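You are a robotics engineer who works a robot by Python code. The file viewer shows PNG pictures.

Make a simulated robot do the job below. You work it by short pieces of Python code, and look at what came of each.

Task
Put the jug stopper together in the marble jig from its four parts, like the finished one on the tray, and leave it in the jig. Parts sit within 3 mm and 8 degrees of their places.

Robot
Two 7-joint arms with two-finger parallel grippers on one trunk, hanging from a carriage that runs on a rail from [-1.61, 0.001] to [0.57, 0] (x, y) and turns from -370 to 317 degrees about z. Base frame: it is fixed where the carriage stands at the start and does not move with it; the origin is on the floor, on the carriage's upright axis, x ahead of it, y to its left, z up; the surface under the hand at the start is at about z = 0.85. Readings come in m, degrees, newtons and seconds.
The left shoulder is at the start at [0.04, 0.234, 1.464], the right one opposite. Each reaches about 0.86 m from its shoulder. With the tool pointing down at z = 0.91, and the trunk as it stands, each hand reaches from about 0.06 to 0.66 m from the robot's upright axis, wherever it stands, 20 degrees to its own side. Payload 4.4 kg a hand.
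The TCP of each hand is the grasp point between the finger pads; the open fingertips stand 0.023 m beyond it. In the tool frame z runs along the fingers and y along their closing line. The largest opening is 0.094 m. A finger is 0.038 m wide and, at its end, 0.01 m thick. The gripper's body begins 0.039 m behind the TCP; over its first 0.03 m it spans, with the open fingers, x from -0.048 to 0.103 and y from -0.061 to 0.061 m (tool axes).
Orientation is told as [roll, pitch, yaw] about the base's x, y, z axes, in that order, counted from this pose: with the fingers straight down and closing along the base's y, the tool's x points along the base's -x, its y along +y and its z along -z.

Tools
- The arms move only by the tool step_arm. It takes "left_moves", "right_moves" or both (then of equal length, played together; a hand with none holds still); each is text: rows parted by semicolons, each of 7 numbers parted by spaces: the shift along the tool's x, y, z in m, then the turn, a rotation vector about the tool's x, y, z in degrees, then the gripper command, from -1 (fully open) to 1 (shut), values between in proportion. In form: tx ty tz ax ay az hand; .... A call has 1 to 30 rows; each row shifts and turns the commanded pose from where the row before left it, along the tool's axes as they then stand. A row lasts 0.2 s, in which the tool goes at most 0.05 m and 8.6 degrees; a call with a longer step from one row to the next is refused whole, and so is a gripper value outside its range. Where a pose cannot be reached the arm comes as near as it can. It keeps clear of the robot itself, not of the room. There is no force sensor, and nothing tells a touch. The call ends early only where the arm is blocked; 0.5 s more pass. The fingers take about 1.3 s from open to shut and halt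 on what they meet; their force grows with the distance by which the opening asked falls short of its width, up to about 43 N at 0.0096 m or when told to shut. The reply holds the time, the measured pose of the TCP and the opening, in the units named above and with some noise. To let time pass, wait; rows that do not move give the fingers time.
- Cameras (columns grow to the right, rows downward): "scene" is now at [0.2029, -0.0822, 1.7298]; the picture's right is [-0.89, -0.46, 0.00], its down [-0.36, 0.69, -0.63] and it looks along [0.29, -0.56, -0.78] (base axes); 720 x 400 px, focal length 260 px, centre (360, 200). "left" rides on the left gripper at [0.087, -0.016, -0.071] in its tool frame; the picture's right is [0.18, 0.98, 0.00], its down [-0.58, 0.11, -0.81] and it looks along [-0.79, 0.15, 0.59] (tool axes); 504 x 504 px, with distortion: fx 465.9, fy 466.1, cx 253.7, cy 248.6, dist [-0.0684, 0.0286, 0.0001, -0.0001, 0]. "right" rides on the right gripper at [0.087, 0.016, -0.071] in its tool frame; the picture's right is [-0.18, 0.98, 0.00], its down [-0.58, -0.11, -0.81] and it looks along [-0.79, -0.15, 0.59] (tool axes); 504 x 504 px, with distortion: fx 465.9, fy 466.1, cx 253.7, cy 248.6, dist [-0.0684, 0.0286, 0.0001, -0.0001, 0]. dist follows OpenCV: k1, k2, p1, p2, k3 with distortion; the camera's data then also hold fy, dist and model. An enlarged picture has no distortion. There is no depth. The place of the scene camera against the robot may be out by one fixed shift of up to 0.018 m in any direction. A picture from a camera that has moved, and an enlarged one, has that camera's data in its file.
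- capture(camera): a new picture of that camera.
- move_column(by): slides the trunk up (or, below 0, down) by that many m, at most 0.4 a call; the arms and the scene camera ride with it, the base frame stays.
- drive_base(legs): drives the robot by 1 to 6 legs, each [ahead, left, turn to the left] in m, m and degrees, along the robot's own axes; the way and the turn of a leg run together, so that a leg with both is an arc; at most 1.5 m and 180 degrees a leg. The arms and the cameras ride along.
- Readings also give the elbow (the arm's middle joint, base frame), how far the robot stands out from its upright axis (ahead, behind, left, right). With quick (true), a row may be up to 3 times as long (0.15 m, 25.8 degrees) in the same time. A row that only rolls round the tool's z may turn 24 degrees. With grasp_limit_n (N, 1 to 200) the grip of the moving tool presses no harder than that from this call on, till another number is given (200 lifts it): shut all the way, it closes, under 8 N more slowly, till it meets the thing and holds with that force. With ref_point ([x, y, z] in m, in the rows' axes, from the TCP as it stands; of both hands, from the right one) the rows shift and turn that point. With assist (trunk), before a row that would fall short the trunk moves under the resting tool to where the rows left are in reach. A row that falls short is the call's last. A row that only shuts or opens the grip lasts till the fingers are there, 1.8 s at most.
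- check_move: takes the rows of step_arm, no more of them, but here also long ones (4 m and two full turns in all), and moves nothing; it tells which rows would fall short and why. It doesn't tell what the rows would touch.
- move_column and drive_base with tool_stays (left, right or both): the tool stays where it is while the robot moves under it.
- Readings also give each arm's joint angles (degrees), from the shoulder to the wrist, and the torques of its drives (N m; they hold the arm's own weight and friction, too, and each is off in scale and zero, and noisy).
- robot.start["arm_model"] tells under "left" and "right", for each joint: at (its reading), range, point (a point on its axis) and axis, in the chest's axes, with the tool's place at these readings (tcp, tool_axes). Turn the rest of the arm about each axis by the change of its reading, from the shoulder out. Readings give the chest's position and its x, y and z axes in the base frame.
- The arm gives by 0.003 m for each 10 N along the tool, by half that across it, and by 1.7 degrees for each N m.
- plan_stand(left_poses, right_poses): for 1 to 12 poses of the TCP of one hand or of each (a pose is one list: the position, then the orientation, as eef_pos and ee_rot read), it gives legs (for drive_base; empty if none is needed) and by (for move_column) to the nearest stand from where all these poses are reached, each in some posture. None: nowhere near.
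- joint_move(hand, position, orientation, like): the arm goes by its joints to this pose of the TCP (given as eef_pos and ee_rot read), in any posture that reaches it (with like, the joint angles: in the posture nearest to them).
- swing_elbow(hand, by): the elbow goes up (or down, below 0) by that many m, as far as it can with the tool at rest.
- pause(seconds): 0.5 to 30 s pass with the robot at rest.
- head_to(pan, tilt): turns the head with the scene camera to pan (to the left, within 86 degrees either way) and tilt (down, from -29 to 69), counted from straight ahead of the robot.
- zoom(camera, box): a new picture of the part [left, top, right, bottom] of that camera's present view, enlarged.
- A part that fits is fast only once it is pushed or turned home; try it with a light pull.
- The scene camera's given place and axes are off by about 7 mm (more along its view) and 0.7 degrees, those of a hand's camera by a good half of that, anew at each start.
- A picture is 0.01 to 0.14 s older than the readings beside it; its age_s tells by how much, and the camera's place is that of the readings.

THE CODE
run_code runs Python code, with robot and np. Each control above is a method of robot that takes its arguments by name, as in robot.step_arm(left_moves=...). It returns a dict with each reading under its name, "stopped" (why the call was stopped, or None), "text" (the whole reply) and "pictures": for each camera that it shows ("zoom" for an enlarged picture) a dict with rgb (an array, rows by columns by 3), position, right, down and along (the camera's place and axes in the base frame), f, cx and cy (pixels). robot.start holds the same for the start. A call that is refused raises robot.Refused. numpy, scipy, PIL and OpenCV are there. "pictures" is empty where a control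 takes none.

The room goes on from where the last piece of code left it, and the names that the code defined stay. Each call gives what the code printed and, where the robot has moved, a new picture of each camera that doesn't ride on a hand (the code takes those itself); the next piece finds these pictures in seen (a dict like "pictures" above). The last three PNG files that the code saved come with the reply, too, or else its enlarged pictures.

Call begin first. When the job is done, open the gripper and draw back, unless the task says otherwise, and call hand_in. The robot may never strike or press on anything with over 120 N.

Request:
begin()

```text
The code runs in /workdir/runs/start0.
clock: 0.0
left_eef_pos: [0.5293, -0.0031, 1.1984]
left_ee_rot: [0.0, 0.0, 0.0]
left_width: 0.0941
left_joint angles: [65.6, 12.5, -72.4, 86.5, 65.1, -99.5, 68.2]
left_joint torques: [28.46, -0.98, 5.7, 5.1, -0.16, 0.16, -0.13]
left_elbow: [0.3828, 0.2877, 1.317]
right_eef_pos: [0.2451, -0.3757, 1.1697]
right_ee_rot: [0.0, 0.1, 0.0]
right_width: 0.0941
right_joint angles: [-17.1, 97.7, -19.9, 143.5, 62.8, -62.7, 60.0]
right_joint torques: [6.4, 14.09, 4.98, 2.38, -0.06, -0.15, -0.04]
right_elbow: [0.0796, -0.6096, 1.4928]
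trunk travel left (down, up): [-0.601, 0.169]
robot x, y, heading: [-0.0016, 0.0008, 0.2]
stands out: [0.579, 0.094, 0.359, 0.683]
chest position: [0.0005, 0.0004, 1.464]
chest axes: [[1.0, 0.0, 0.0], [0.0, 1.0, 0.0], [0.0, 0.0, 1.0]]
head pan, tilt: [-62.4, 50.8]
at 0 s; pictures: scene
```

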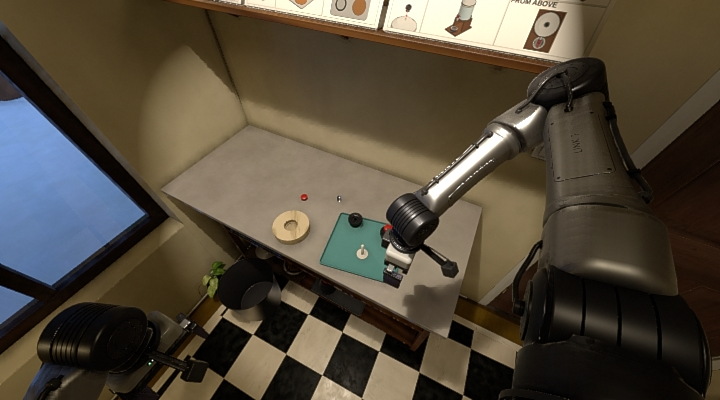

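```python
print(robot.start.keys())
print(robot.start['text'] if 'text' in robot.start else '')
print(robot.start['arm_model'])
r=robot.zoom(camera='scene',box=[260,170,440,290])
r=robot.zoom(camera='scene',box=[240,0,620,100])
for k,v in r['pictures'].items(): print(k,{a:b for a,b in v.items() if a!='rgb'}, v['rgb'].shape)
```

```text
dict_keys(['stopped', 'text', 'clock', 'left_eef_pos', 'left_ee_rot', 'left_width', 'left_joint angles', 'left_joint torques', 'left_elbow', 'right_eef_pos', 'right_ee_rot', 'right_width', 'right_joint angles', 'right_joint torques', 'right_elbow', 'trunk travel left (down, up)', 'robot x, y, heading', 'stands out', 'chest position', 'chest axes', 'head pan, tilt', 'pictures', 'arm_model'])
clock: 0.0
left_eef_pos: [0.5293, -0.0031, 1.1984]
left_ee_rot: [0.0, 0.0, 0.0]
left_width: 0.0941
left_joint angles: [65.6, 12.5, -72.4, 86.5, 65.1, -99.5, 68.2]
left_joint torques: [28.46, -0.98, 5.7, 5.1, -0.16, 0.16, -0.13]
left_elbow: [0.3828, 0.2877, 1.317]
right_eef_pos: [0.2451, -0.3757, 1.1697]
right_ee_rot: [0.0, 0.1, 0.0]
right_width: 0.0941
right_joint angles: [-17.1, 97.7, -19.9, 143.5, 62.8, -62.7, 60.0]
right_joint torques: [6.4, 14.09, 4.98, 2.38, -0.06, -0.15, -0.04]
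right_elbow: [0.0796, -0.6096, 1.4928]
trunk travel left (down, up): [-0.601, 0.169]
robot x, y, heading: [-0.0016, 0.0008, 0.2]
stands out: [0.579, 0.094, 0.359, 0.683]
chest position: [0.0005, 0.0004, 1.464]
chest axes: [[1.0, 0.0, 0.0], [0.0, 1.0, 0.0], [0.0, 0.0, 1.0]]
head pan, tilt: [-62.4, 50.8]
{'left': {'at': [65.57, 12.47, -72.38, 86.49, 65.14, -99.53, 68.2], 'range': [[-66.0, 170.0], [-23.0, 147.0], [-147.0, 147.0], [2.0, 144.0], [-164.0, 164.0], [-115.0, 115.0], [-172.0, 172.0]], 'point': [[0.04, 0.1614, 0.0], [0.04, 0.2343, 0.0], [0.1399, 0.2586, -0.0454], [0.3827, 0.2861, -0.1453], [0.448, 0.1993, -0.141], [0.5291, -0.0034, -0.1044], [0.5291, -0.0034, -0.1594]], 'axis': [[0.0, -1.0, 0.0], [0.4136, 0.0, 0.9105], [-0.889, -0.216, 0.4038], [-0.3347, -0.2956, -0.8948], [-0.3664, 0.9156, -0.1654], [-0.9284, -0.3715, 0.0001], [0.0001, -0.0002, 1.0]], 'slides': [False, False, False, False, False, False, False], 'tcp': [0.5291, -0.0033, -0.2664], 'tool_axes': [[-1.0, -0.0003, 0.0001], [-0.0003, 1.0, 0.0002], [-0.0001, 0.0002, -1.0]]}, 'right': {'at': [-17.08, 97.72, -19.92, 143.52, 62.84, -62.68, 60.03], 'range': [[-66.0, 170.0], [-23.0, 147.0], [-147.0, 147.0], [2.0, 144.0], [-164.0, 164.0], [-115.0, 115.0], [-172.0, 172.0]], 'point': [[0.04, -0.1614, 0.0], [0.04, -0.2344, 0.0], [0.0444, -0.3457, 0.0144], [0.0798, -0.6069, 0.0294], [0.1468, -0.5463, -0.0311], [0.245, -0.376, -0.1328], [0.245, -0.376, -0.1878]], 'axis': [[0.0, -1.0, 0.0], [-0.9559, 0.0, 0.2938], [0.0395, -0.9909, 0.1284], [0.5993, 0.1263, 0.7905], [0.4436, 0.7696, -0.4593], [0.8664, -0.4993, 0.0003], [0.0, -0.0004, -1.0]], 'slides': [False, False, False, False, False, False, False], 'tcp': [0.245, -0.376, -0.2948], 'tool_axes': [[-1.0, -0.0003, 0.0], [-0.0003, 1.0, -0.0004], [0.0, -0.0004, -1.0]]}}
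zoom {'position': array([ 0.2029, -0.0822,  1.7298]), 'right': array([-0.8864, -0.4629,  0.    ]), 'down': array([-0.3589,  0.6873, -0.6316]), 'along': array([ 0.2923, -0.5598, -0.7753]), 'f': 492.5, 'cx': 227.4, 'cy': 378.9, 'age_s': 0.053} (400, 720, 3)
at 0 s; pictures: 002_zoom.png, 003_zoom.png
```

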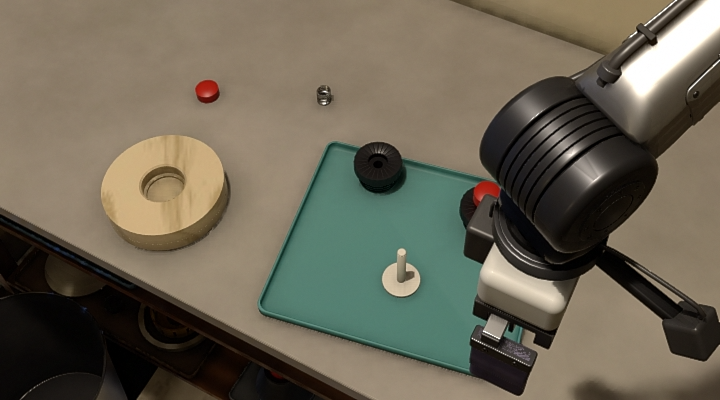

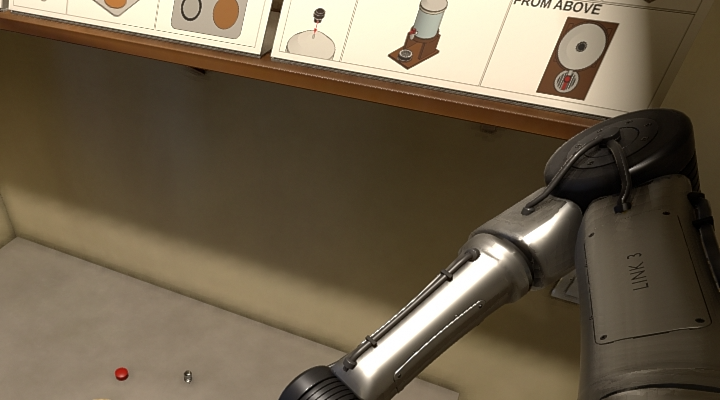

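```python
r=robot.head_to(pan=-75,tilt=10)
print(r['text'])
```

```text
clock: 1.5
left_eef_pos: [0.5293, -0.0031, 1.1984]
left_ee_rot: [0.0, 0.0, 0.0]
left_width: 0.0941
left_joint angles: [65.6, 12.5, -72.4, 86.5, 65.1, -99.5, 68.2]
left_joint torques: [27.92, -1.02, 5.66, 4.64, -0.24, 0.2, -0.11]
left_elbow: [0.3828, 0.2877, 1.317]
right_eef_pos: [0.2451, -0.3757, 1.1697]
right_ee_rot: [0.0, 0.1, 0.0]
right_width: 0.0941
right_joint angles: [-17.1, 97.7, -19.9, 143.5, 62.8, -62.7, 60.0]
right_joint torques: [6.09, 14.51, 5.03, 1.86, -0.03, -0.1, -0.02]
right_elbow: [0.0796, -0.6096, 1.4928]
trunk travel left (down, up): [-0.601, 0.169]
robot x, y, heading: [-0.0016, 0.0008, 0.2]
stands out: [0.579, 0.094, 0.359, 0.683]
chest position: [0.0005, 0.0004, 1.464]
chest axes: [[1.0, 0.0, 0.0], [0.0, 1.0, 0.0], [0.0, 0.0, 1.0]]
head pan, tilt: [-74.9, 10.1]
at 1 s; pictures: scene
```

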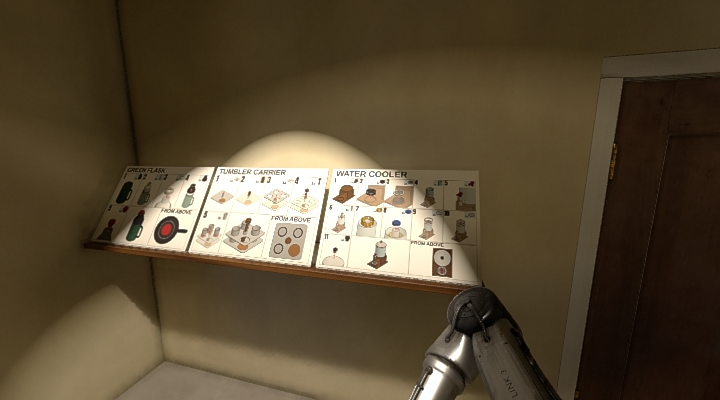

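```python
r=robot.zoom(camera='scene',box=[80,155,230,255])
r=robot.zoom(camera='scene',box=[320,160,490,285])
r=robot.zoom(camera='scene',box=[185,160,335,270])
```

```text
at 1 s; pictures: 006_zoom.png, 007_zoom.png, 008_zoom.png
```

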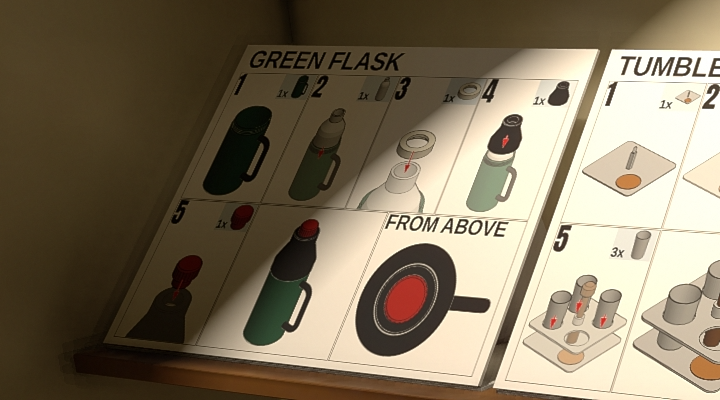

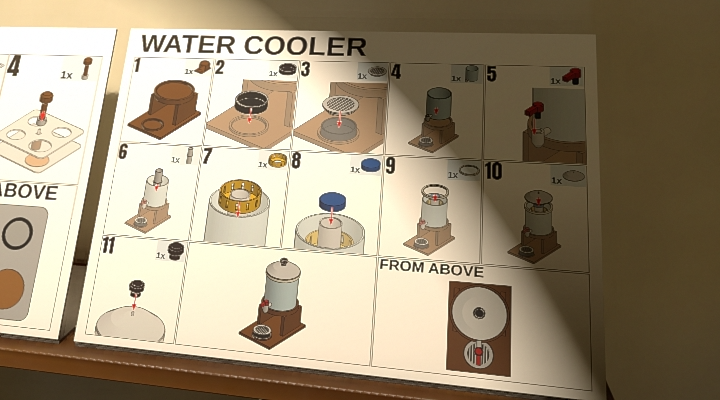

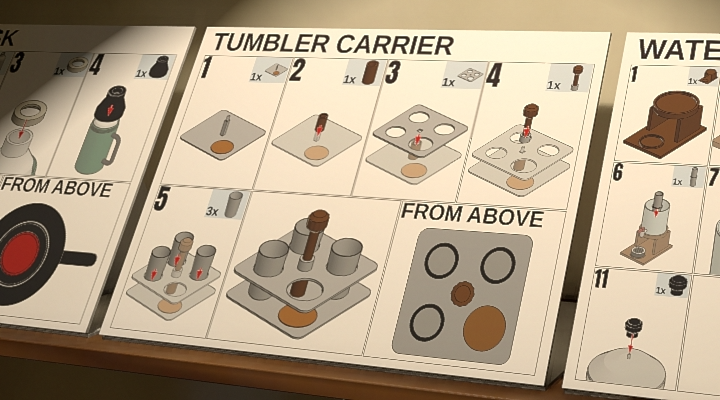

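```python
import cv2, json
from PIL import Image
from scipy.spatial.transform import Rotation as Rot
np.set_printoptions(precision=4,suppress=True)
def ray(p,u,v):
    if 'dist' in p and p['dist'] is not None:
        K=np.array([[p['f'],0,p['cx']],[0,p.get('fy',p['f']),p['cy']],[0,0,1]])
        x,y=cv2.undistortPoints(np.array([[[u,v]]],float),K,np.array(p['dist'],float))[0,0]
    else:
        x=(u-p['cx'])/p['f']; y=(v-p['cy'])/p.get('fy',p['f'])
    d=np.array(p['along'])+x*np.array(p['right'])+y*np.array(p['down'])
    return np.array(p['position']),d/np.linalg.norm(d)
def onz(p,u,v,z):
    o,d=ray(p,u,v); return o+d*(z-o[2])/d[2]
def proj(p,X):
    X=np.atleast_2d(X)-np.array(p['position'])
    c=np.stack([X@np.array(p['right']),X@np.array(p['down']),X@np.array(p['along'])],1)
    K=np.array([[p['f'],0,p['cx']],[0,p.get('fy',p['f']),p['cy']],[0,0,1]])
    d=np.array(p['dist'],float) if p.get('dist') is not None else np.zeros(5)
    return cv2.projectPoints(c,np.zeros(3),np.zeros(3),K,d)[0][:,0]
p=robot.start['pictures']['scene']
for n,(u,v,z) in dict(jig=(291,225,.88),btn=(304.5,197,.86),spring=(339,199,.86),body=(355,218,.88),valve=(362,254,.855),fin=(386,229,.89),tl=(248,125,.85),bl=(162,190,.85),br=(447,337,.85),tr=(482,207,.85)).items():
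    print(n,onz(p,u,v,z))
r=robot.head_to(pan=-62,tilt=55)
c=robot.capture(camera='right'); print({a:b for a,b in c['pictures']['right'].items() if a!='rgb'})
Image.fromarray(c['pictures']['right']['rgb']).save('r.png')
c=robot.capture(camera='left')
Image.fromarray(c['pictures']['left']['rgb']).save('l.png')
```

```text
jig [ 0.7041 -0.4591  0.88  ]
btn [ 0.753  -0.6132  0.86  ]
spring [ 0.614  -0.6731  0.86  ]
body [ 0.4981 -0.6044  0.88  ]
valve [ 0.4064 -0.488   0.855 ]
fin [ 0.3653 -0.6079  0.89  ]
tl [ 1.3569 -0.911   0.85  ]
bl [ 1.3526 -0.3559  0.85  ]
br [ 0.0492 -0.362   0.85  ]
tr [ 0.0547 -0.9245  0.85  ]
{'position': array([ 0.1593, -0.3601,  1.2397]), 'right': array([ 0.1851,  0.9828, -0.0002]), 'down': array([ 0.5812, -0.1092,  0.8064]), 'along': array([ 0.7925, -0.1494, -0.5913]), 'f': 465.9, 'cx': 253.7, 'cy': 248.6, 'fy': 466.1, 'dist': array([-0.0684,  0.0286,  0.0001, -0.0001,  0.    ]), 'model': 'radial', 'age_s': 0.045}
at 3 s; pictures: scene, r.png, l.png
```

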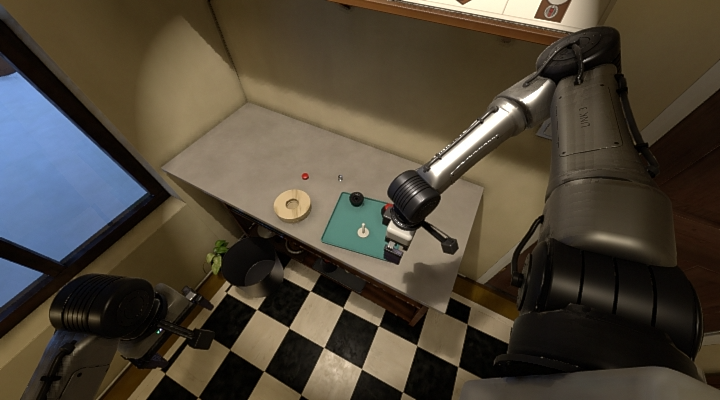

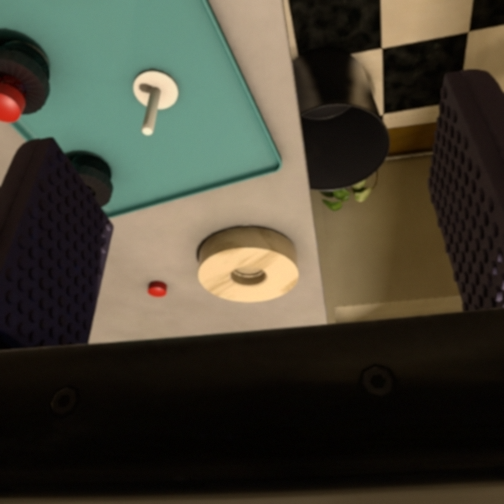

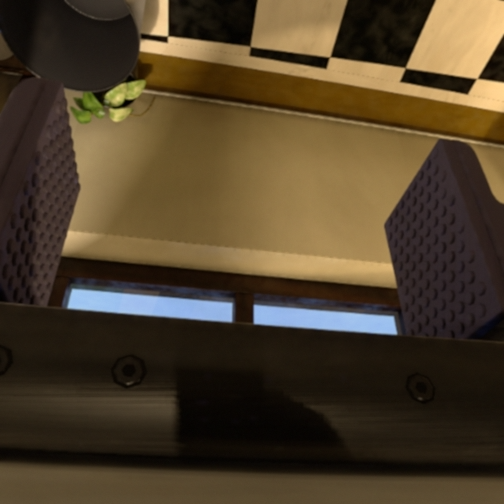

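```python
def ony(p,u,v,y):
    o,d=ray(p,u,v); return o+d*(y-o[1])/d[1]
p=robot.start['pictures']['scene']
print('bracket',ony(p,497,67,-0.92),ony(p,343,34,-0.92))
for y in (-0.6,-0.7,-0.75,-0.8): print(y,ony(p,530,68,y),ony(p,200,5,y))
r=robot.plan_stand(left_poses=[[0.70,-0.46,0.9,0,0,-90],[0.753,-0.61,0.87,0,0,-90],[0.614,-0.673,0.87,0,0,-90]],right_poses=[[0.70,-0.46,0.9,0,0,-90],[0.498,-0.604,0.87,0,0,-90],[0.406,-0.488,0.87,0,0,-90]])
print(r['text'])
```

```text
bracket [ 0.2092 -0.92    1.402 ] [ 0.7042 -0.92    1.4081]
-0.6 [ 0.1579 -0.6     1.5356] [ 0.9282 -0.6     1.5324]
-0.7 [ 0.1493 -0.7     1.498 ] [ 1.0683 -0.7     1.4942]
-0.75 [ 0.1449 -0.75    1.4793] [ 1.1383 -0.75    1.4752]
-0.8 [ 0.1406 -0.8     1.4605] [ 1.2083 -0.8     1.4561]
legs: None
by: None
at 3 s; pictures: scene
```

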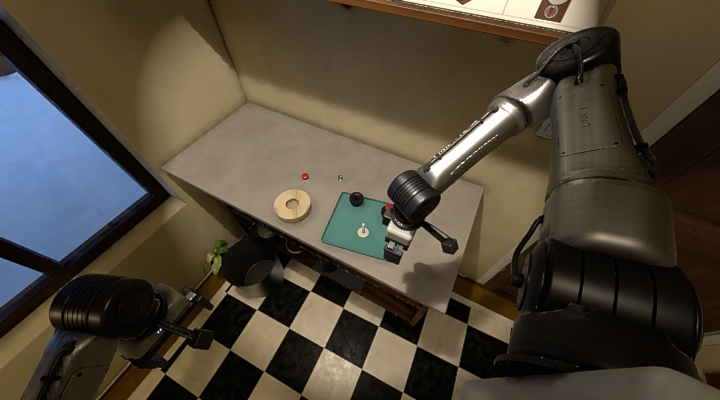

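```python
P=dict(jig=[0.70,-0.46,0.9],btn=[0.753,-0.61,0.87],spr=[0.614,-0.673,0.87],body=[0.498,-0.604,0.88],valve=[0.406,-0.488,0.88])
for yaw in (-90,-60,-30,0):
    for h in ('left','right'):
        r=robot.plan_stand(**{h+'_poses':[v+[0,0,yaw] for v in P.values()]})
        print(yaw,h,r['legs'],r['by'])
for n,v in P.items():
    for h in ('left','right'):
        r=robot.plan_stand(**{h+'_poses':[v+[0,0,-90]]})
        print(n,h,r['legs'],r['by'])
```

```text
-90 left [[0.3004, -0.0001, 0.0], [0.0, 0.0, -90.0]] -0.4
-90 right [[0.3754, -0.0001, 0.0]] -0.2
-60 left [[0.3004, -0.0001, 0.0], [0.0, 0.0, -90.0]] -0.4
-60 right [[0.3754, -0.0001, 0.0]] -0.2
-30 left [[0.3004, -0.0001, 0.0], [0.0, 0.0, -90.0]] -0.4
-30 right [[0.3754, -0.0001, 0.0]] -0.2
0 left [[0.3004, -0.0001, 0.0], [0.0, 0.0, -90.0]] -0.4
0 right [[0.3754, -0.0001, 0.0]] -0.2
jig left [[0.1504, -0.0001, 0.0], [0.0, 0.0, -90.0]] -0.2
jig right [[0.2254, -0.0001, 0.0]] -0.2
btn left [[0.4504, -0.0002, 0.0], [0.0, 0.0, -90.0]] -0.4
btn right [[0.3754, -0.0001, 0.0]] -0.2
spr left [[0.3004, -0.0001, 0.0], [0.0, 0.0, -90.0]] -0.4
spr right [[0.2254, -0.0001, 0.0]] -0.4
body left [[0.2254, -0.0001, 0.0], [0.0, 0.0, -90.0]] -0.4
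body right [[0.0754, 0.0, 0.0]] -0.3
valve left [[0.0, 0.0, -90.0]] -0.2
valve right [] -0.1
at 3 s; pictures: scene
```

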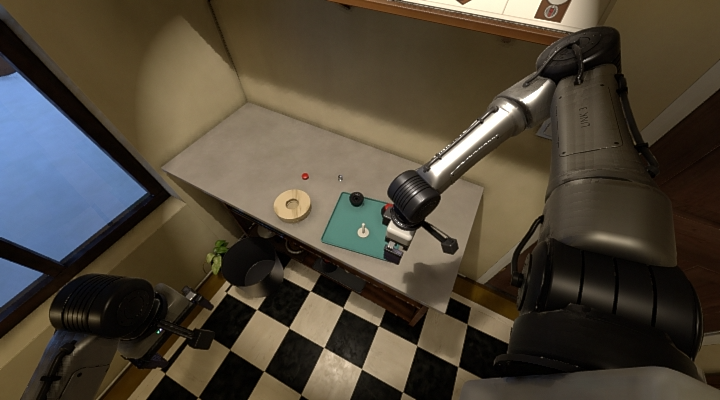

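```python
r=robot.drive_base(legs=[[0,0,-90]])
print(r['text'])
r=robot.head_to(pan=25,tilt=50)
```

```text
clock: 7.3
left_eef_pos: [0.001, -0.5289, 1.1983]
left_ee_rot: [0.0, 0.0, -89.6]
left_width: 0.0941
left_joint angles: [65.6, 12.5, -72.4, 86.5, 65.1, -99.5, 68.2]
left_joint torques: [27.89, -0.17, 5.88, 5.43, -0.05, 0.2, -0.12]
left_elbow: [0.2888, -0.3824, 1.3195]
right_eef_pos: [-0.374, -0.2472, 1.168]
right_ee_rot: [0.0, 0.0, -89.5]
right_width: 0.0941
right_joint angles: [-17.1, 97.7, -19.9, 143.5, 62.8, -62.7, 60.0]
right_joint torques: [5.85, 13.78, 5.31, 2.06, 0.02, -0.18, -0.05]
right_elbow: [-0.6045, -0.0842, 1.494]
trunk travel left (down, up): [-0.601, 0.169]
robot x, y, heading: [-0.0011, 0.0001, -89.5]
stands out: [0.579, 0.094, 0.359, 0.683]
chest position: [0.0006, 0.0003, 1.464]
chest axes: [[0.0065, -1.0, 0.0], [1.0, 0.0065, 0.0001], [-0.0001, 0.0, 1.0]]
head pan, tilt: [-62.1, 54.9]
at 9 s; pictures: scene
```

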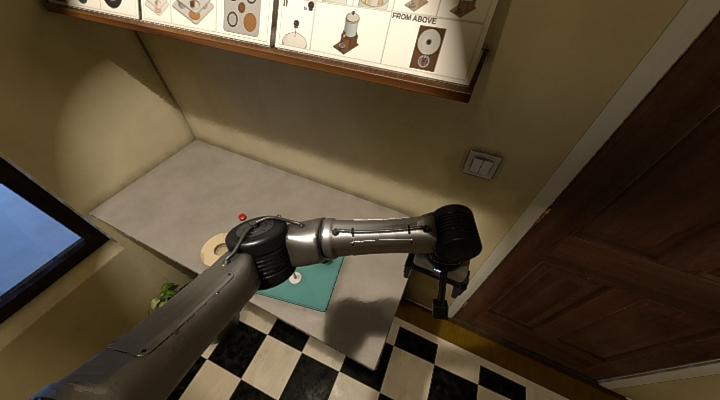

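```python
r=robot.drive_base(legs=[[0,0.52,0]])
print(r['text'])
r=robot.head_to(pan=0,tilt=55)
```

```text
clock: 12.4
left_eef_pos: [0.5242, -0.5296, 1.1989]
left_ee_rot: [0.0, 0.0, -89.7]
left_width: 0.0941
left_joint angles: [65.6, 12.5, -72.4, 86.5, 65.1, -99.5, 68.2]
left_joint torques: [28.74, -1.18, 5.33, 4.7, -0.23, 0.13, -0.08]
left_elbow: [0.8123, -0.3845, 1.32]
right_eef_pos: [0.1482, -0.2473, 1.1691]
right_ee_rot: [-0.1, 0.0, -89.7]
right_width: 0.0941
right_joint angles: [-17.1, 97.7, -19.9, 143.5, 62.8, -62.7, 60.0]
right_joint torques: [6.73, 14.78, 4.88, 2.56, 0.05, -0.01, -0.05]
right_elbow: [-0.0809, -0.0822, 1.4936]
trunk travel left (down, up): [-0.601, 0.169]
robot x, y, heading: [0.5245, -0.0017, -89.4]
stands out: [0.579, 0.094, 0.359, 0.683]
chest position: [0.5251, -0.0006, 1.465]
chest axes: [[0.0047, -1.0, -0.0001], [1.0, 0.0047, -0.0002], [0.0002, -0.0001, 1.0]]
head pan, tilt: [25.1, 50.0]
at 14 s; pictures: scene
```

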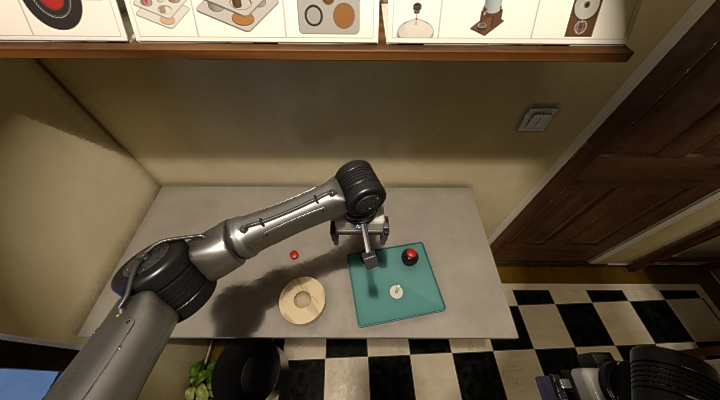

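```python
R0=np.diag([-1.,1,-1])
def RM(rpy): return Rot.from_euler('xyz',rpy,degrees=True).as_matrix()@R0
def RPY(R): return Rot.from_matrix(R@R0.T).as_euler('xyz',degrees=True)
S={}
grip={'left':-1.0,'right':-1.0}
def upd(r):
    for k,v in r.items():
        if k not in('pictures','text'): S[k]=v
    if r.get('stopped'): print('STOPPED:',r['stopped'])
    return r
upd(r)
def pose(h): return np.array(S[h+'_eef_pos'],float),RM(S[h+'_ee_rot'])
def mkrows(p0,Ra,p1,Rb,g,step=0.03,astep=6,n=None):
    rv=Rot.from_matrix(Ra.T@Rb).as_rotvec()
    if n is None: n=max(1,int(np.ceil(max(np.linalg.norm(p1-p0)/step,np.degrees(np.linalg.norm(rv))/astep)-1e-9)))
    rows=[];R=Ra.copy();dR=Rot.from_rotvec(rv/n).as_matrix()
    for i in range(n):
        t=R.T@((p1-p0)/n); rows.append(list(t)+list(np.degrees(rv/n))+[g]); R=R@dR
    return rows
def txt(rows): return '; '.join(' '.join('%.6f'%x for x in r) for r in rows)
def show(h):
    print(h,'pos',np.array(S[h+'_eef_pos']),'rot',S[h+'_ee_rot'],'w',S[h+'_width'],'q',S[h+'_joint angles'],'elb',S[h+'_elbow'])
def send(h,rows,**kw):
    for i in range(0,len(rows),30):
        r=upd(robot.step_arm(**{h+'_moves':txt(rows[i:i+30])},**kw))
        if r['stopped']: break
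    return r
def goto(h,p,rpy=None,step=0.03,astep=6,check=False,quiet=False,**kw):
    p0,Ra=pose(h); Rb=Ra if rpy is None else (RM(rpy) if np.shape(rpy)==(3,) else rpy)
    rows=mkrows(p0,Ra,np.array(p,float),Rb,grip[h],step,astep)
    if check:
        rr=robot.check_move(**{h+'_moves':txt(rows[:30])}); print(rr['text']); return rr
    r=send(h,rows,**kw)
    if not quiet: show(h)
    return r
def gw(w): return float(np.clip(1-2*w/0.094,-1,1))
def setgrip(h,g,**kw):
    grip[h]=g; r=send(h,[[0,0,0,0,0,0,g]],**kw); show(h); return r
def cap(cam,name=None):
    p=robot.capture(camera=cam)['pictures'][cam]
    if name: Image.fromarray(p['rgb']).save(name)
    return p
def zm(cam,box,name=None):
    p=robot.zoom(camera=cam,box=[int(round(b)) for b in box])['pictures']['zoom']
    if name: Image.fromarray(p['rgb']).save(name)
    return p
goto('left',[0.92,-0.38,1.27],[0,0,-90])
goto('right',[0.15,-0.30,1.27],[0,0,-90])
r=upd(robot.move_column(by=-0.2)); print(r['text'])
```

```text
left pos [ 0.9203 -0.3801  1.2702] rot [-0.1, 0.0, -89.8] w 0.0941 q [59.0, 79.9, -61.6, 125.6, 84.5, -91.1, 44.3] elb [1.1238, -0.1223, 1.4271]
right pos [ 0.1503 -0.2972  1.2716] rot [-0.1, 0.0, -89.7] w 0.0941 q [-9.0, 106.6, -6.7, 141.3, 88.1, -67.4, 52.0] elb [-0.0672, -0.0912, 1.5604]
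clock: 21.5
left_eef_pos: [0.9194, -0.381, 1.0697]
left_ee_rot: [0.0, 0.0, -90.2]
left_width: 0.0941
left_joint angles: [57.7, 79.7, -60.7, 125.6, 84.1, -91.2, 43.9]
left_joint torques: [14.41, 6.55, 5.42, 2.53, -0.2, 0.23, -0.18]
left_elbow: [1.1241, -0.1235, 1.2279]
right_eef_pos: [0.15, -0.2978, 1.0726]
right_ee_rot: [-0.1, 0.0, -89.7]
right_width: 0.0941
right_joint angles: [-9.5, 106.5, -6.6, 141.3, 87.6, -67.1, 52.1]
right_joint torques: [7.36, 13.62, 6.28, -0.52, -0.12, -0.09, -0.01]
right_elbow: [-0.0691, -0.0915, 1.3589]
trunk travel left (down, up): [-0.401, 0.369]
robot x, y, heading: [0.525, -0.0017, -89.4]
stands out: [0.436, 0.094, 0.673, 0.675]
chest position: [0.5257, -0.0007, 1.2655]
chest axes: [[0.0048, -1.0, 0.0001], [1.0, 0.0048, 0.0], [0.0, 0.0001, 1.0]]
head pan, tilt: [0.0, 55.0]
at 21 s; pictures: scene
```

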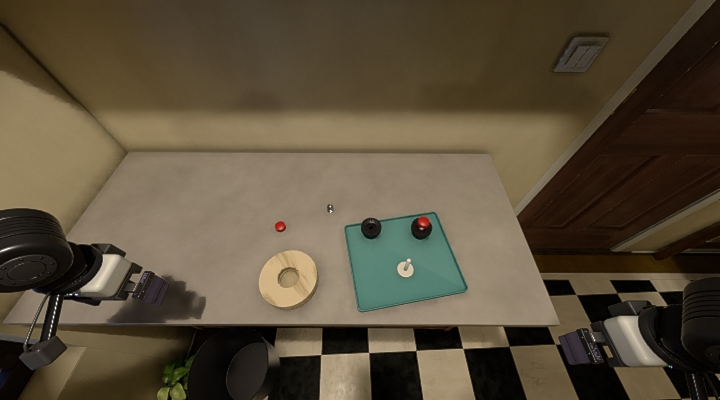

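```python
Z={}
Z['a']=zm('scene',[345,205,453,285])
Z['b']=zm('scene',[245,190,353,250])
Z['c']=zm('scene',[235,245,343,313])
for k,p in Z.items(): print(k,{a:b for a,b in p.items() if a!='rgb'})
```

```text
a {'position': array([ 0.5267, -0.2476,  1.5249]), 'right': array([-1.    , -0.0049,  0.    ]), 'down': array([-0.004 ,  0.8195, -0.5731]), 'along': array([ 0.0028, -0.5731, -0.8195]), 'f': 1299.6, 'cx': 165.0, 'cy': -25.0, 'age_s': 0.028}
b {'position': array([ 0.5267, -0.2476,  1.5249]), 'right': array([-1.    , -0.0049,  0.    ]), 'down': array([-0.004 ,  0.8195, -0.5731]), 'along': array([ 0.0028, -0.5731, -0.8195]), 'f': 1732.9, 'cx': 766.7, 'cy': 66.7, 'age_s': 0.028}
c {'position': array([ 0.5267, -0.2476,  1.5249]), 'right': array([-1.    , -0.0049,  0.    ]), 'down': array([-0.004 ,  0.8195, -0.5731]), 'along': array([ 0.0028, -0.5731, -0.8195]), 'f': 1529.0, 'cx': 777.6, 'cy': -264.7, 'age_s': 0.028}
at 21 s; pictures: 044_zoom.png, 045_zoom.png, 046_zoom.png
```

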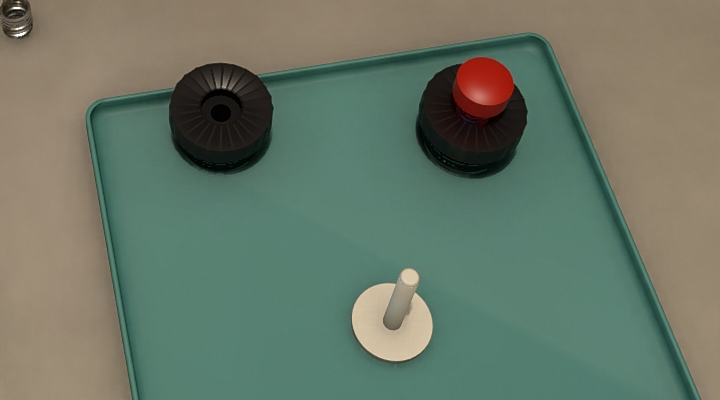

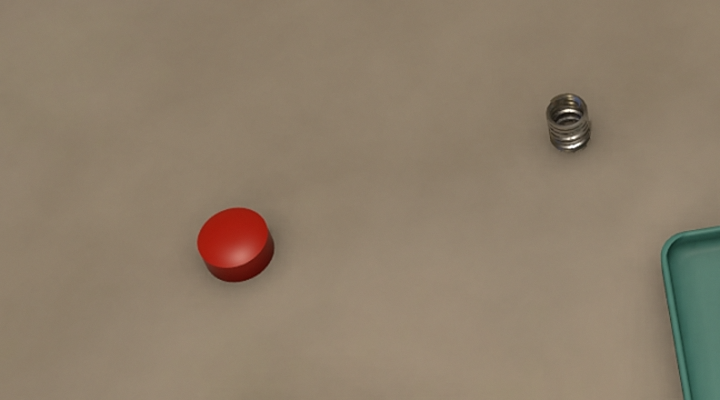

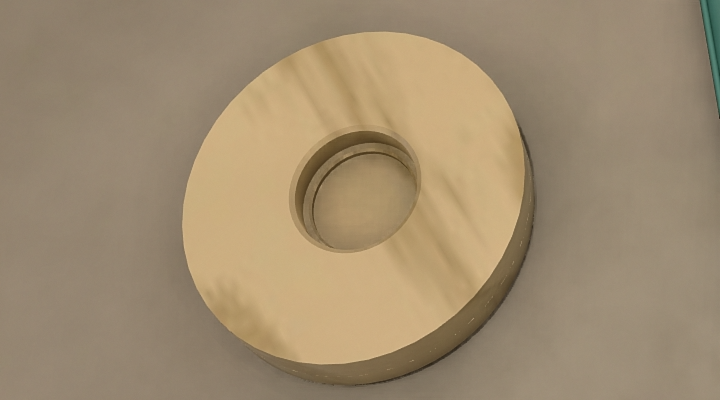

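```python
print(onz(Z['a'],483,86,0.92),onz(Z['a'],470,140,0.855),onz(Z['a'],221,105,0.89),onz(Z['a'],392,322,0.857))
print(onz(Z['b'],235,238,0.865),onz(Z['b'],568,110,0.875),onz(Z['c'],355,190,0.88))
goto('right',[0.36,-0.50,1.03],[0,0,-90])
p=cap('right','r.png')
```

```text
[ 0.358  -0.5989  0.92  ] [ 0.3522 -0.6006  0.855 ] [ 0.4972 -0.6034  0.89  ] [ 0.4079 -0.4915  0.857 ]
[ 0.7596 -0.6171  0.865 ] [ 0.6182 -0.6779  0.875 ] [ 0.7078 -0.4613  0.88  ]
right pos [ 0.3588 -0.5027  1.0301] rot [0.1, 0.0, -90.0] w 0.0941 q [71.5, 39.7, -77.2, 106.3, 76.7, -94.6, 64.8] elb [0.0758, -0.3377, 1.1721]
at 26 s; pictures: scene, r.png
```

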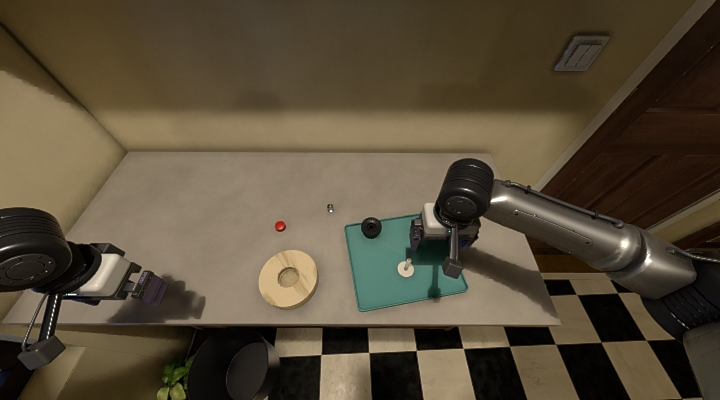

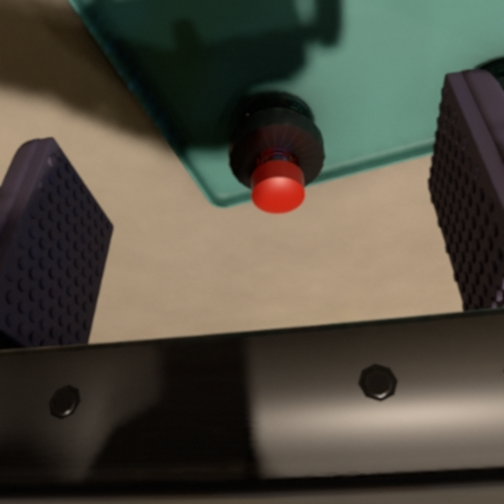

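```python
OBS=[]
def look(cam,X,half,name=None,rot=True,gamma=1.0,tag=None):
    full=cap(cam)
    u,v=proj(full,X)[0]
    d=(np.array(X)-full['position'])@full['along']; hp=max(half*full['f']/d,42 if cam!='scene' else 34)
    W,H=(504,504) if cam!='scene' else (720,400)
    hx=hp*W/H
    u=np.clip(u,hx,W-hx); v=np.clip(v,hp,H-hp)
    p=zm(cam,[u-hx,v-hp,u+hx,v+hp])
    if cam!='scene' and rot:   # turn picture by 180 deg, keeping camera data right
        p=dict(p); p['rgb']=np.ascontiguousarray(p['rgb'][::-1,::-1]); p['right']=-np.array(p['right']); p['down']=-np.array(p['down'])
        p['cx']=p['rgb'].shape[1]-p['cx']-OFF; p['cy']=p['rgb'].shape[0]-p['cy']-OFF
    p['cam']=cam; p['tag']=tag
    if cam!='scene': p['tcp']=pose(cam)
    p['full']=full
    OBS.append(p)
    if name: sv(p['rgb'],name,gamma)
    return p
OFF=1
def sv(a,name,gamma=1.0,scale=1):
    a=(255*(a/255.)**gamma).astype(np.uint8)
    if scale!=1: a=cv2.resize(a,None,fx=scale,fy=scale,interpolation=cv2.INTER_CUBIC)
    Image.fromarray(a).save(name)
p=look('right',[0.355,-0.60,0.89],0.05,'a.png',gamma=0.6)
print({a:b for a,b in p.items() if a not in('rgb','full')})
goto('right',[0.33,-0.44,0.98],[0,-25,-90])
goto('right',[0.33,-0.44,0.93],[0,-25,-90])
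p=look('right',[0.355,-0.60,0.89],0.05,'b.png',gamma=0.6)
sv(p['full']['rgb'][::-1,::-1],'r.png')
```

```text
{'position': array([ 0.3749, -0.4166,  1.0983]), 'right': array([-0.983 ,  0.184 , -0.0009]), 'down': array([ 0.1095,  0.5812, -0.8063]), 'along': array([-0.1477, -0.7926, -0.5915]), 'f': 1353.2, 'cx': 321.4, 'cy': -46.299999999999955, 'age_s': 0.019, 'cam': 'right', 'tag': None, 'tcp': (array([ 0.3588, -0.5027,  1.0301]), array([[-0.    ,  1.    ,  0.0017],
       [ 1.    ,  0.    ,  0.    ],
       [ 0.    ,  0.0017, -1.    ]]))}
right pos [ 0.3315 -0.4383  0.9792] rot [0.2, -25.2, -90.4] w 0.0941 q [61.6, 51.3, -83.7, 129.2, 41.6, -83.4, 79.6] elb [0.0207, -0.2725, 1.1478]
right pos [ 0.3301 -0.4411  0.9288] rot [-0.3, -24.8, -90.1] w 0.0941 q [56.7, 50.1, -85.8, 124.5, 35.8, -79.1, 79.0] elb [0.0241, -0.2659, 1.1211]
at 29 s; pictures: scene, a.png, b.png, r.png
```

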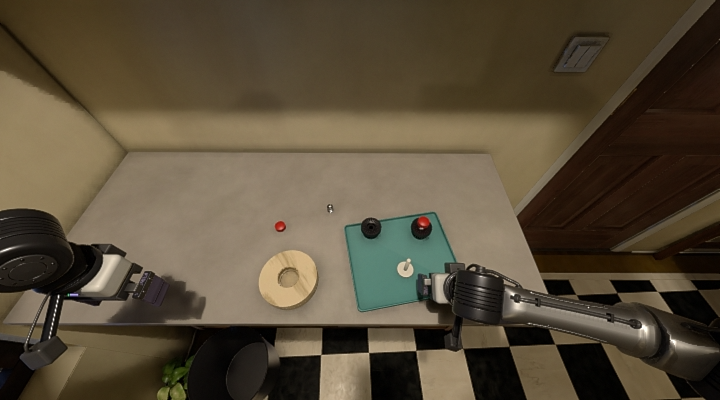

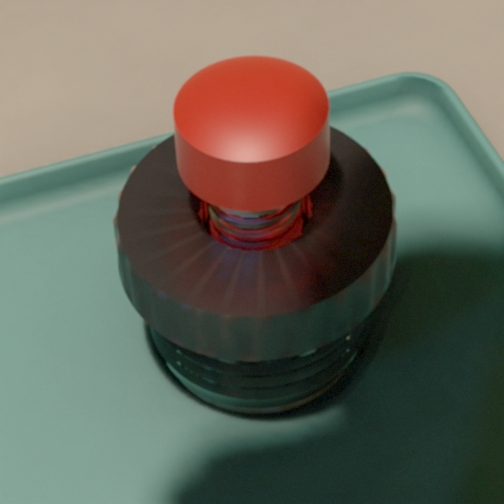

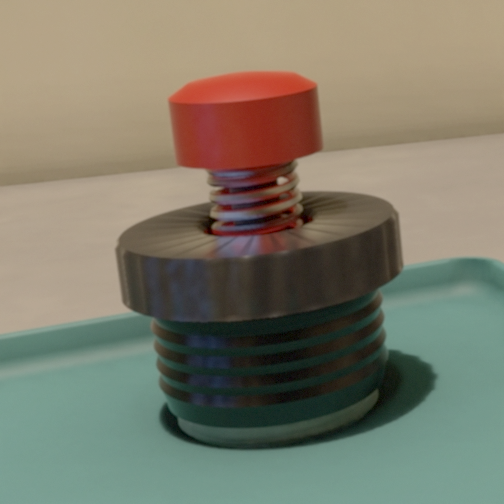

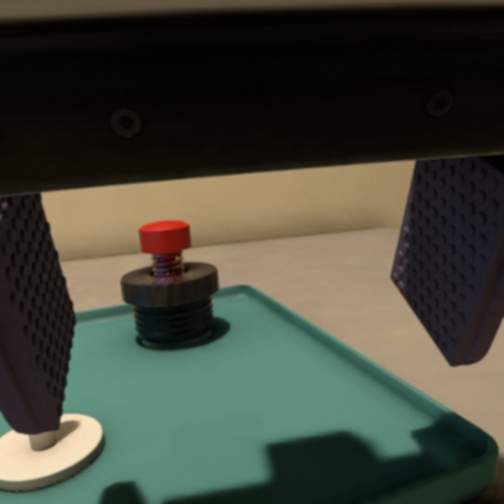

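```python
import time
OB=dict(fin=np.array([0.355,-0.60,0.885]),body=np.array([0.497,-0.603,0.875]),valve=np.array([0.408,-0.491,0.88]),jig=np.array([0.708,-0.461,0.875]),btn=np.array([0.76,-0.617,0.857]),spr=np.array([0.618,-0.678,0.862]))
goto('right',[0.33,-0.42,0.99],[0,-25,-90])
goto('right',[0.42,-0.36,0.99],[0,-25,-90])
goto('right',[0.42,-0.36,0.94],[0,-25,-90])
a=look('right',OB['valve'],0.045,tag='valve')
b=look('right',OB['body'],0.04,tag='body')
c=look('right',OB['fin'],0.045,tag='fin')
sv(np.hstack([a['rgb'],b['rgb'],c['rgb']]),'a.png',0.7)
sv(a['full']['rgb'][::-1,::-1],'r.png')
```

```text
right pos [ 0.3299 -0.4183  0.9934] rot [0.3, -25.1, -89.8] w 0.0941 q [62.1, 52.8, -83.1, 134.0, 42.5, -85.8, 80.9] elb [0.0121, -0.2674, 1.1497]
right pos [ 0.4178 -0.3613  0.9876] rot [0.0, -25.0, -90.3] w 0.0941 q [59.5, 36.7, -86.4, 138.7, 37.3, -101.3, 95.4] elb [0.0929, -0.3177, 1.1056]
right pos [ 0.4216 -0.3593  0.9395] rot [-0.4, -25.1, -89.6] w 0.0941 q [55.5, 36.5, -91.2, 134.3, 29.9, -96.7, 94.6] elb [0.0946, -0.3038, 1.0843]
at 32 s; pictures: scene, a.png, r.png
```

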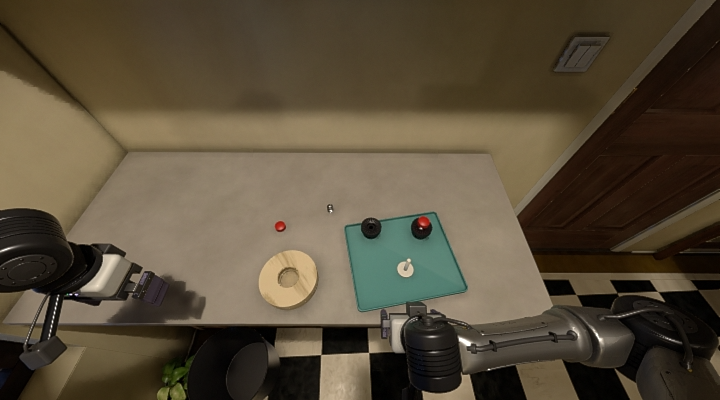

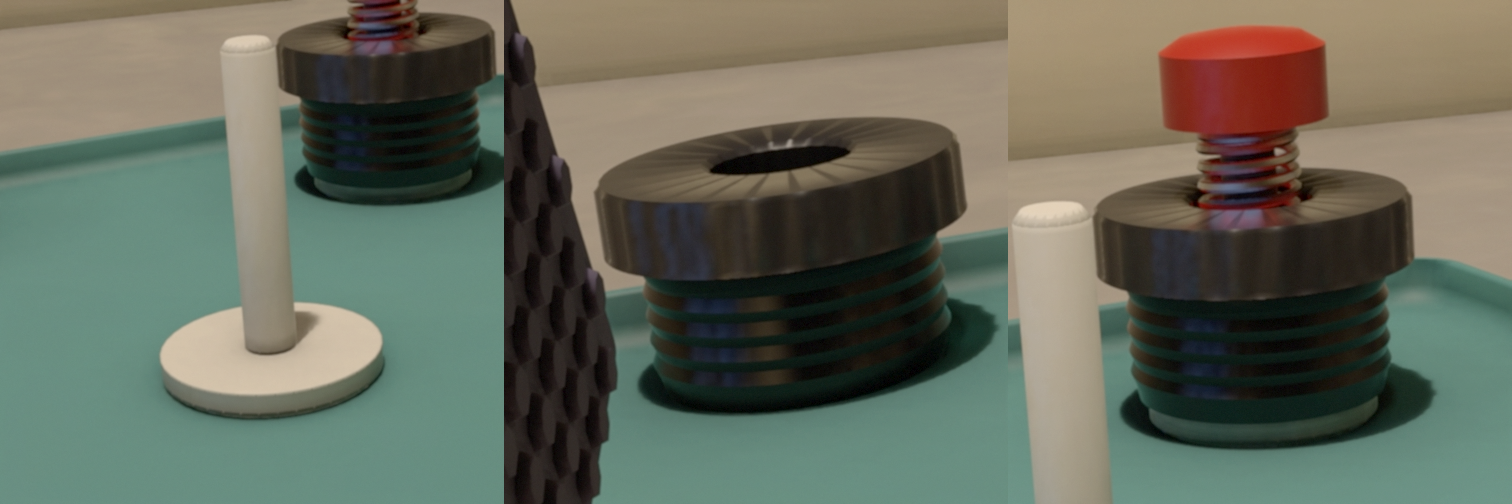

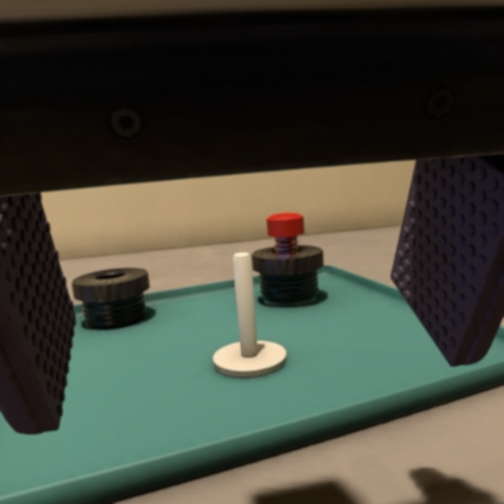

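```python
for i in range(2):
    upd(robot.pause(seconds=1)); show('right')
for i in range(2):
    send('right',[[0,0,0,0,0,0,-1]]); show('right')
def rel(h,d,n=1,**kw):
    p0,R=pose(h); t=R.T@np.array(d,float)/n
    send(h,[list(t)+[0,0,0,grip[h]]]*n,**kw); print('moved',pose(h)[0]-p0,S[h+'_ee_rot'],S['chest position'])
for d in ([0,0,0.02],[0,0,0.02],[0,0,0.001],[0,0,0.001],[0,0,-0.001],[0.001,0,0],[0.001,0,0],[-0.001,0,0],[0,0.001,0],[0,-0.001,0]):
    print(d,end=' ');rel('right',d)
```

```text
right pos [ 0.4215 -0.3593  0.9397] rot [-0.4, -25.1, -89.6] w 0.0941 q [55.5, 36.5, -91.1, 134.4, 30.0, -96.7, 94.6] elb [0.0946, -0.3038, 1.0843]
right pos [ 0.4215 -0.3593  0.9397] rot [-0.4, -25.1, -89.6] w 0.0941 q [55.5, 36.5, -91.1, 134.4, 30.0, -96.7, 94.6] elb [0.0946, -0.3038, 1.0843]
right pos [ 0.4215 -0.3593  0.9397] rot [-0.4, -25.1, -89.6] w 0.0941 q [55.5, 36.5, -91.1, 134.4, 30.0, -96.7, 94.6] elb [0.0946, -0.3038, 1.0843]
right pos [ 0.4215 -0.3593  0.9397] rot [-0.4, -25.1, -89.6] w 0.0941 q [55.5, 36.5, -91.1, 134.4, 30.0, -96.7, 94.6] elb [0.0946, -0.3038, 1.0843]
[0, 0, 0.02] moved [0.0001 0.0002 0.0224] [-0.4, -25.1, -89.6] [0.5262, -0.0008, 1.2652]
[0, 0, 0.02] moved [-0.0007  0.0003  0.0177] [-0.4, -25.2, -89.7] [0.5262, -0.0008, 1.2651]
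[0, 0, 0.001] moved [-0.0008  0.0002  0.002 ] [-0.4, -25.1, -89.7] [0.5262, -0.0008, 1.2651]
[0, 0, 0.001] moved [0.0002 0.0007 0.0012] [-0.4, -25.1, -89.7] [0.5262, -0.0009, 1.2652]
[0, 0, -0.001] moved [-0.0001  0.0002 -0.0008] [-0.4, -25.1, -89.7] [0.5262, -0.0009, 1.2651]
[0.001, 0, 0] moved [ 0.0013 -0.0018 -0.0004] [-0.4, -25.1, -89.7] [0.5263, -0.0009, 1.2651]
[0.001, 0, 0] moved [ 0.0016 -0.0006  0.0004] [-0.4, -25.1, -89.7] [0.5263, -0.0009, 1.2651]
[-0.001, 0, 0] moved [-0.0022  0.0001 -0.0006] [-0.4, -25.1, -89.7] [0.5262, -0.0009, 1.2651]
[0, 0.001, 0] moved [0.0008 0.0017 0.    ] [-0.4, -25.1, -89.7] [0.5262, -0.0009, 1.2651]
[0, -0.001, 0] moved [-0.0003 -0.0014  0.0004] [-0.4, -25.1, -89.7] [0.5263, -0.0009, 1.2651]
at 40 s; pictures: scene
```

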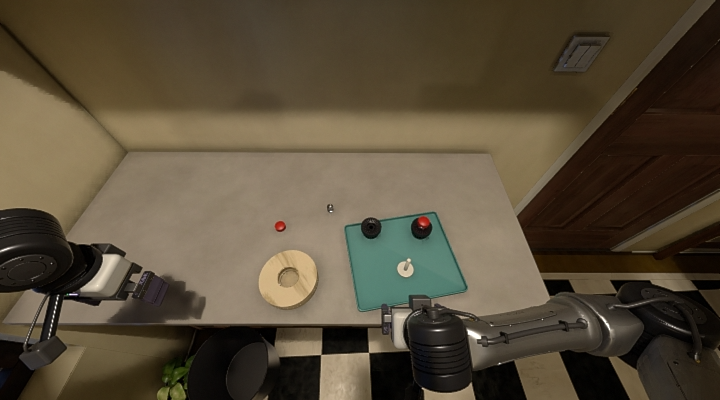

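```python
f=cap('right'); u,v=proj(f,OB['valve']+[0,0,-0.02])[0]; box=[u-50,v-50,u+50,v+50]
def vcent():
    p=zm('right',box); g=p['rgb'][:,:,0].astype(float)
    w=np.clip((g-90)/50,0,1)
    # disc centroid only (upper picture part = world low)
    yy,xx=np.mgrid[:504,:504]
    m=cv2.morphologyEx((w>0.5).astype(np.uint8),cv2.MORPH_OPEN,cv2.getStructuringElement(cv2.MORPH_ELLIPSE,(81,81)))
    n,l,st,ce=cv2.connectedComponentsWithStats(m); k=1+np.argmin(np.linalg.norm(ce[1:]-252,axis=1))
    return p,ce[k]
p0,c0=vcent(); sv(p0['rgb'],'a.png')
X=onz(p0,*c0,0.858); print(X)
cum=np.zeros(3); P0=pose('right')[0]
for d in ([0.001,0,0],[0.001,0,0],[0.001,0,0],[-0.001,0,0],[-0.001,0,0],[-0.001,0,0],[0,0,0.001],[0,0,0.001],[0,0,-0.001],[0,0,-0.001],[0.0003,0,0],[0.0003,0,0],[-0.0006,0,0]):
    pp,R=pose('right'); send('right',[list(R.T@np.array(d))+[0,0,0,-1]]); cum+=d
    p,c=vcent(); s=((X-p0['position'])@p0['along'])/p0['f']*1000
    ex=(proj(p0,X-cum)[0]-c0)*s; rd=(proj(p,X)[0]-c0)*s
    print('cmd',cum*1000,'read',(pose('right')[0]-P0)*1000,'| img mm',np.round((c-c0)*s,2),'cmd-pred',np.round(ex,2),'read-pred',np.round(rd,2))
```

```text
[ 0.406  -0.4969  0.858 ]
cmd [1. 0. 0.] read [2.1 0.8 0.3] | img mm [-1.3  -0.22] cmd-pred [-0.98  0.13] read-pred [-0.43 -0.36]
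cmd [2. 0. 0.] read [2.  0.8 0.2] | img mm [-0.93  0.79] cmd-pred [-1.96  0.28] read-pred [-0.33 -0.22]
cmd [3. 0. 0.] read [2.8 1.1 0.2] | img mm [-2.74  0.19] cmd-pred [-2.94  0.44] read-pred [-1.85  1.27]
cmd [2. 0. 0.] read [ 2.9 -1.   0.8] | img mm [-1.32  0.8 ] cmd-pred [-1.96  0.28] read-pred [0.56 1.77]
cmd [1. 0. 0.] read [ 1.1  0.1 -0.1] | img mm [-0.37 -0.11] cmd-pred [-0.98  0.13] read-pred [0.16 0.21]
cmd [0. 0. 0.] read [ 0.1 -0.1 -0.7] | img mm [0.82 0.7 ] cmd-pred [-0.   -0.02] read-pred [1.73 0.49]
cmd [0. 0. 1.] read [ 0.3 -0.1 -0.7] | img mm [0.63 0.87] cmd-pred [-0.07 -0.93] read-pred [1.6  0.52]
cmd [0. 0. 2.] read [1.1 1.  1.8] | img mm [ 0.5  -1.08] cmd-pred [-0.14 -1.83] read-pred [ 1.04 -1.39]
cmd [0. 0. 1.] read [0.4 0.6 0.5] | img mm [ 0.44 -0.26] cmd-pred [-0.07 -0.93] read-pred [1.01 1.64]
cmd [0. 0. 0.] read [ 0.   0.1 -0.7] | img mm [0.62 0.9 ] cmd-pred [-0.   -0.02] read-pred [1.49 2.24]
cmd [0.3 0.  0. ] read [ 0.   0.  -0.7] | img mm [0.67 0.81] cmd-pred [-0.3   0.02] read-pred [1.6  2.18]
cmd [0.6 0.  0. ] read [ 0.   0.1 -0.7] | img mm [0.73 0.95] cmd-pred [-0.59  0.07] read-pred [1.6  2.18]
cmd [0. 0. 0.] read [ 0.   0.1 -0.7] | img mm [0.81 1.07] cmd-pred [-0.   -0.02] read-pred [1.6  2.15]
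at 45 s; pictures: scene, a.png
```

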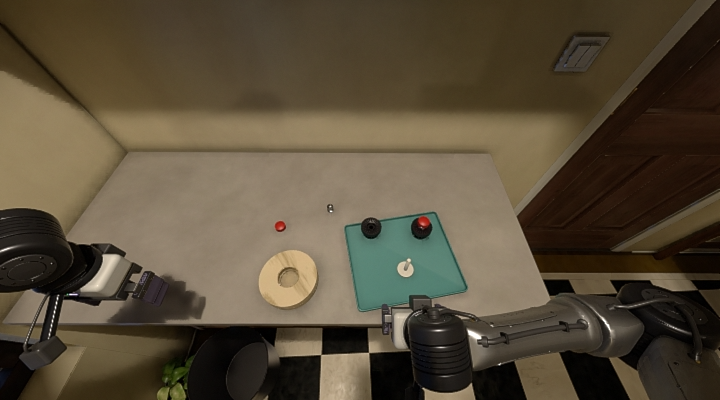

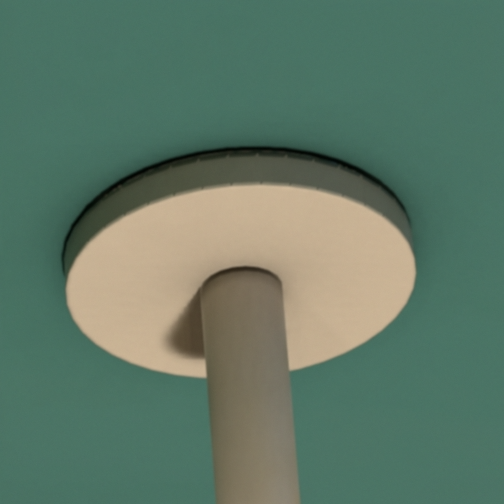

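```python
goto('right',[0.36,-0.36,1.10],[0,0,-90])
goto('left',[0.86,-0.40,1.12],[0,0,-120])
r=upd(robot.drive_base(legs=[[0,0.04,0],[0,0,30]],tool_stays='both')); print(r['text'])
r=upd(robot.head_to(pan=-20,tilt=58))
```

```text
right pos [ 0.3612 -0.3608  1.1006] rot [0.6, 0.3, -89.7] w 0.0941 q [74.1, 46.3, -72.1, 135.2, 86.9, -101.7, 87.0] elb [0.0439, -0.3143, 1.1955]
left pos [ 0.86   -0.402   1.1198] rot [0.1, 0.0, -120.1] w 0.0941 q [65.2, 68.5, -57.4, 125.9, 88.1, -102.8, 24.3] elb [1.1001, -0.1914, 1.2111]
clock: 51.4
left_eef_pos: [0.8581, -0.4029, 1.1205]
left_ee_rot: [-0.1, 0.2, -119.5]
left_width: 0.0941
left_joint angles: [71.0, 49.0, -62.9, 120.0, 85.4, -107.1, 28.3]
left_joint torques: [22.55, 3.04, 5.67, 3.66, -0.18, 0.21, -0.09]
left_elbow: [1.1077, -0.2108, 1.1898]
right_eef_pos: [0.3593, -0.3613, 1.0989]
right_ee_rot: [0.6, 0.0, -90.0]
right_width: 0.0941
right_joint angles: [70.5, 66.7, -68.3, 143.4, 88.5, -97.8, 84.6]
right_joint torques: [12.06, 3.89, 6.14, -0.29, -0.06, -0.07, -0.05]
right_elbow: [0.0388, -0.3005, 1.2163]
trunk travel left (down, up): [-0.4, 0.37]
robot x, y, heading: [0.5669, -0.0011, -80.4]
stands out: [0.499, 0.094, 0.576, 0.637]
chest position: [0.5647, -0.0006, 1.2626]
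chest axes: [[0.1658, -0.9862, -0.0001], [0.9862, 0.1658, -0.0001], [0.0001, -0.0001, 1.0]]
head pan, tilt: [0.0, 55.0]
cut short: leg 2
at 53 s; pictures: scene
```

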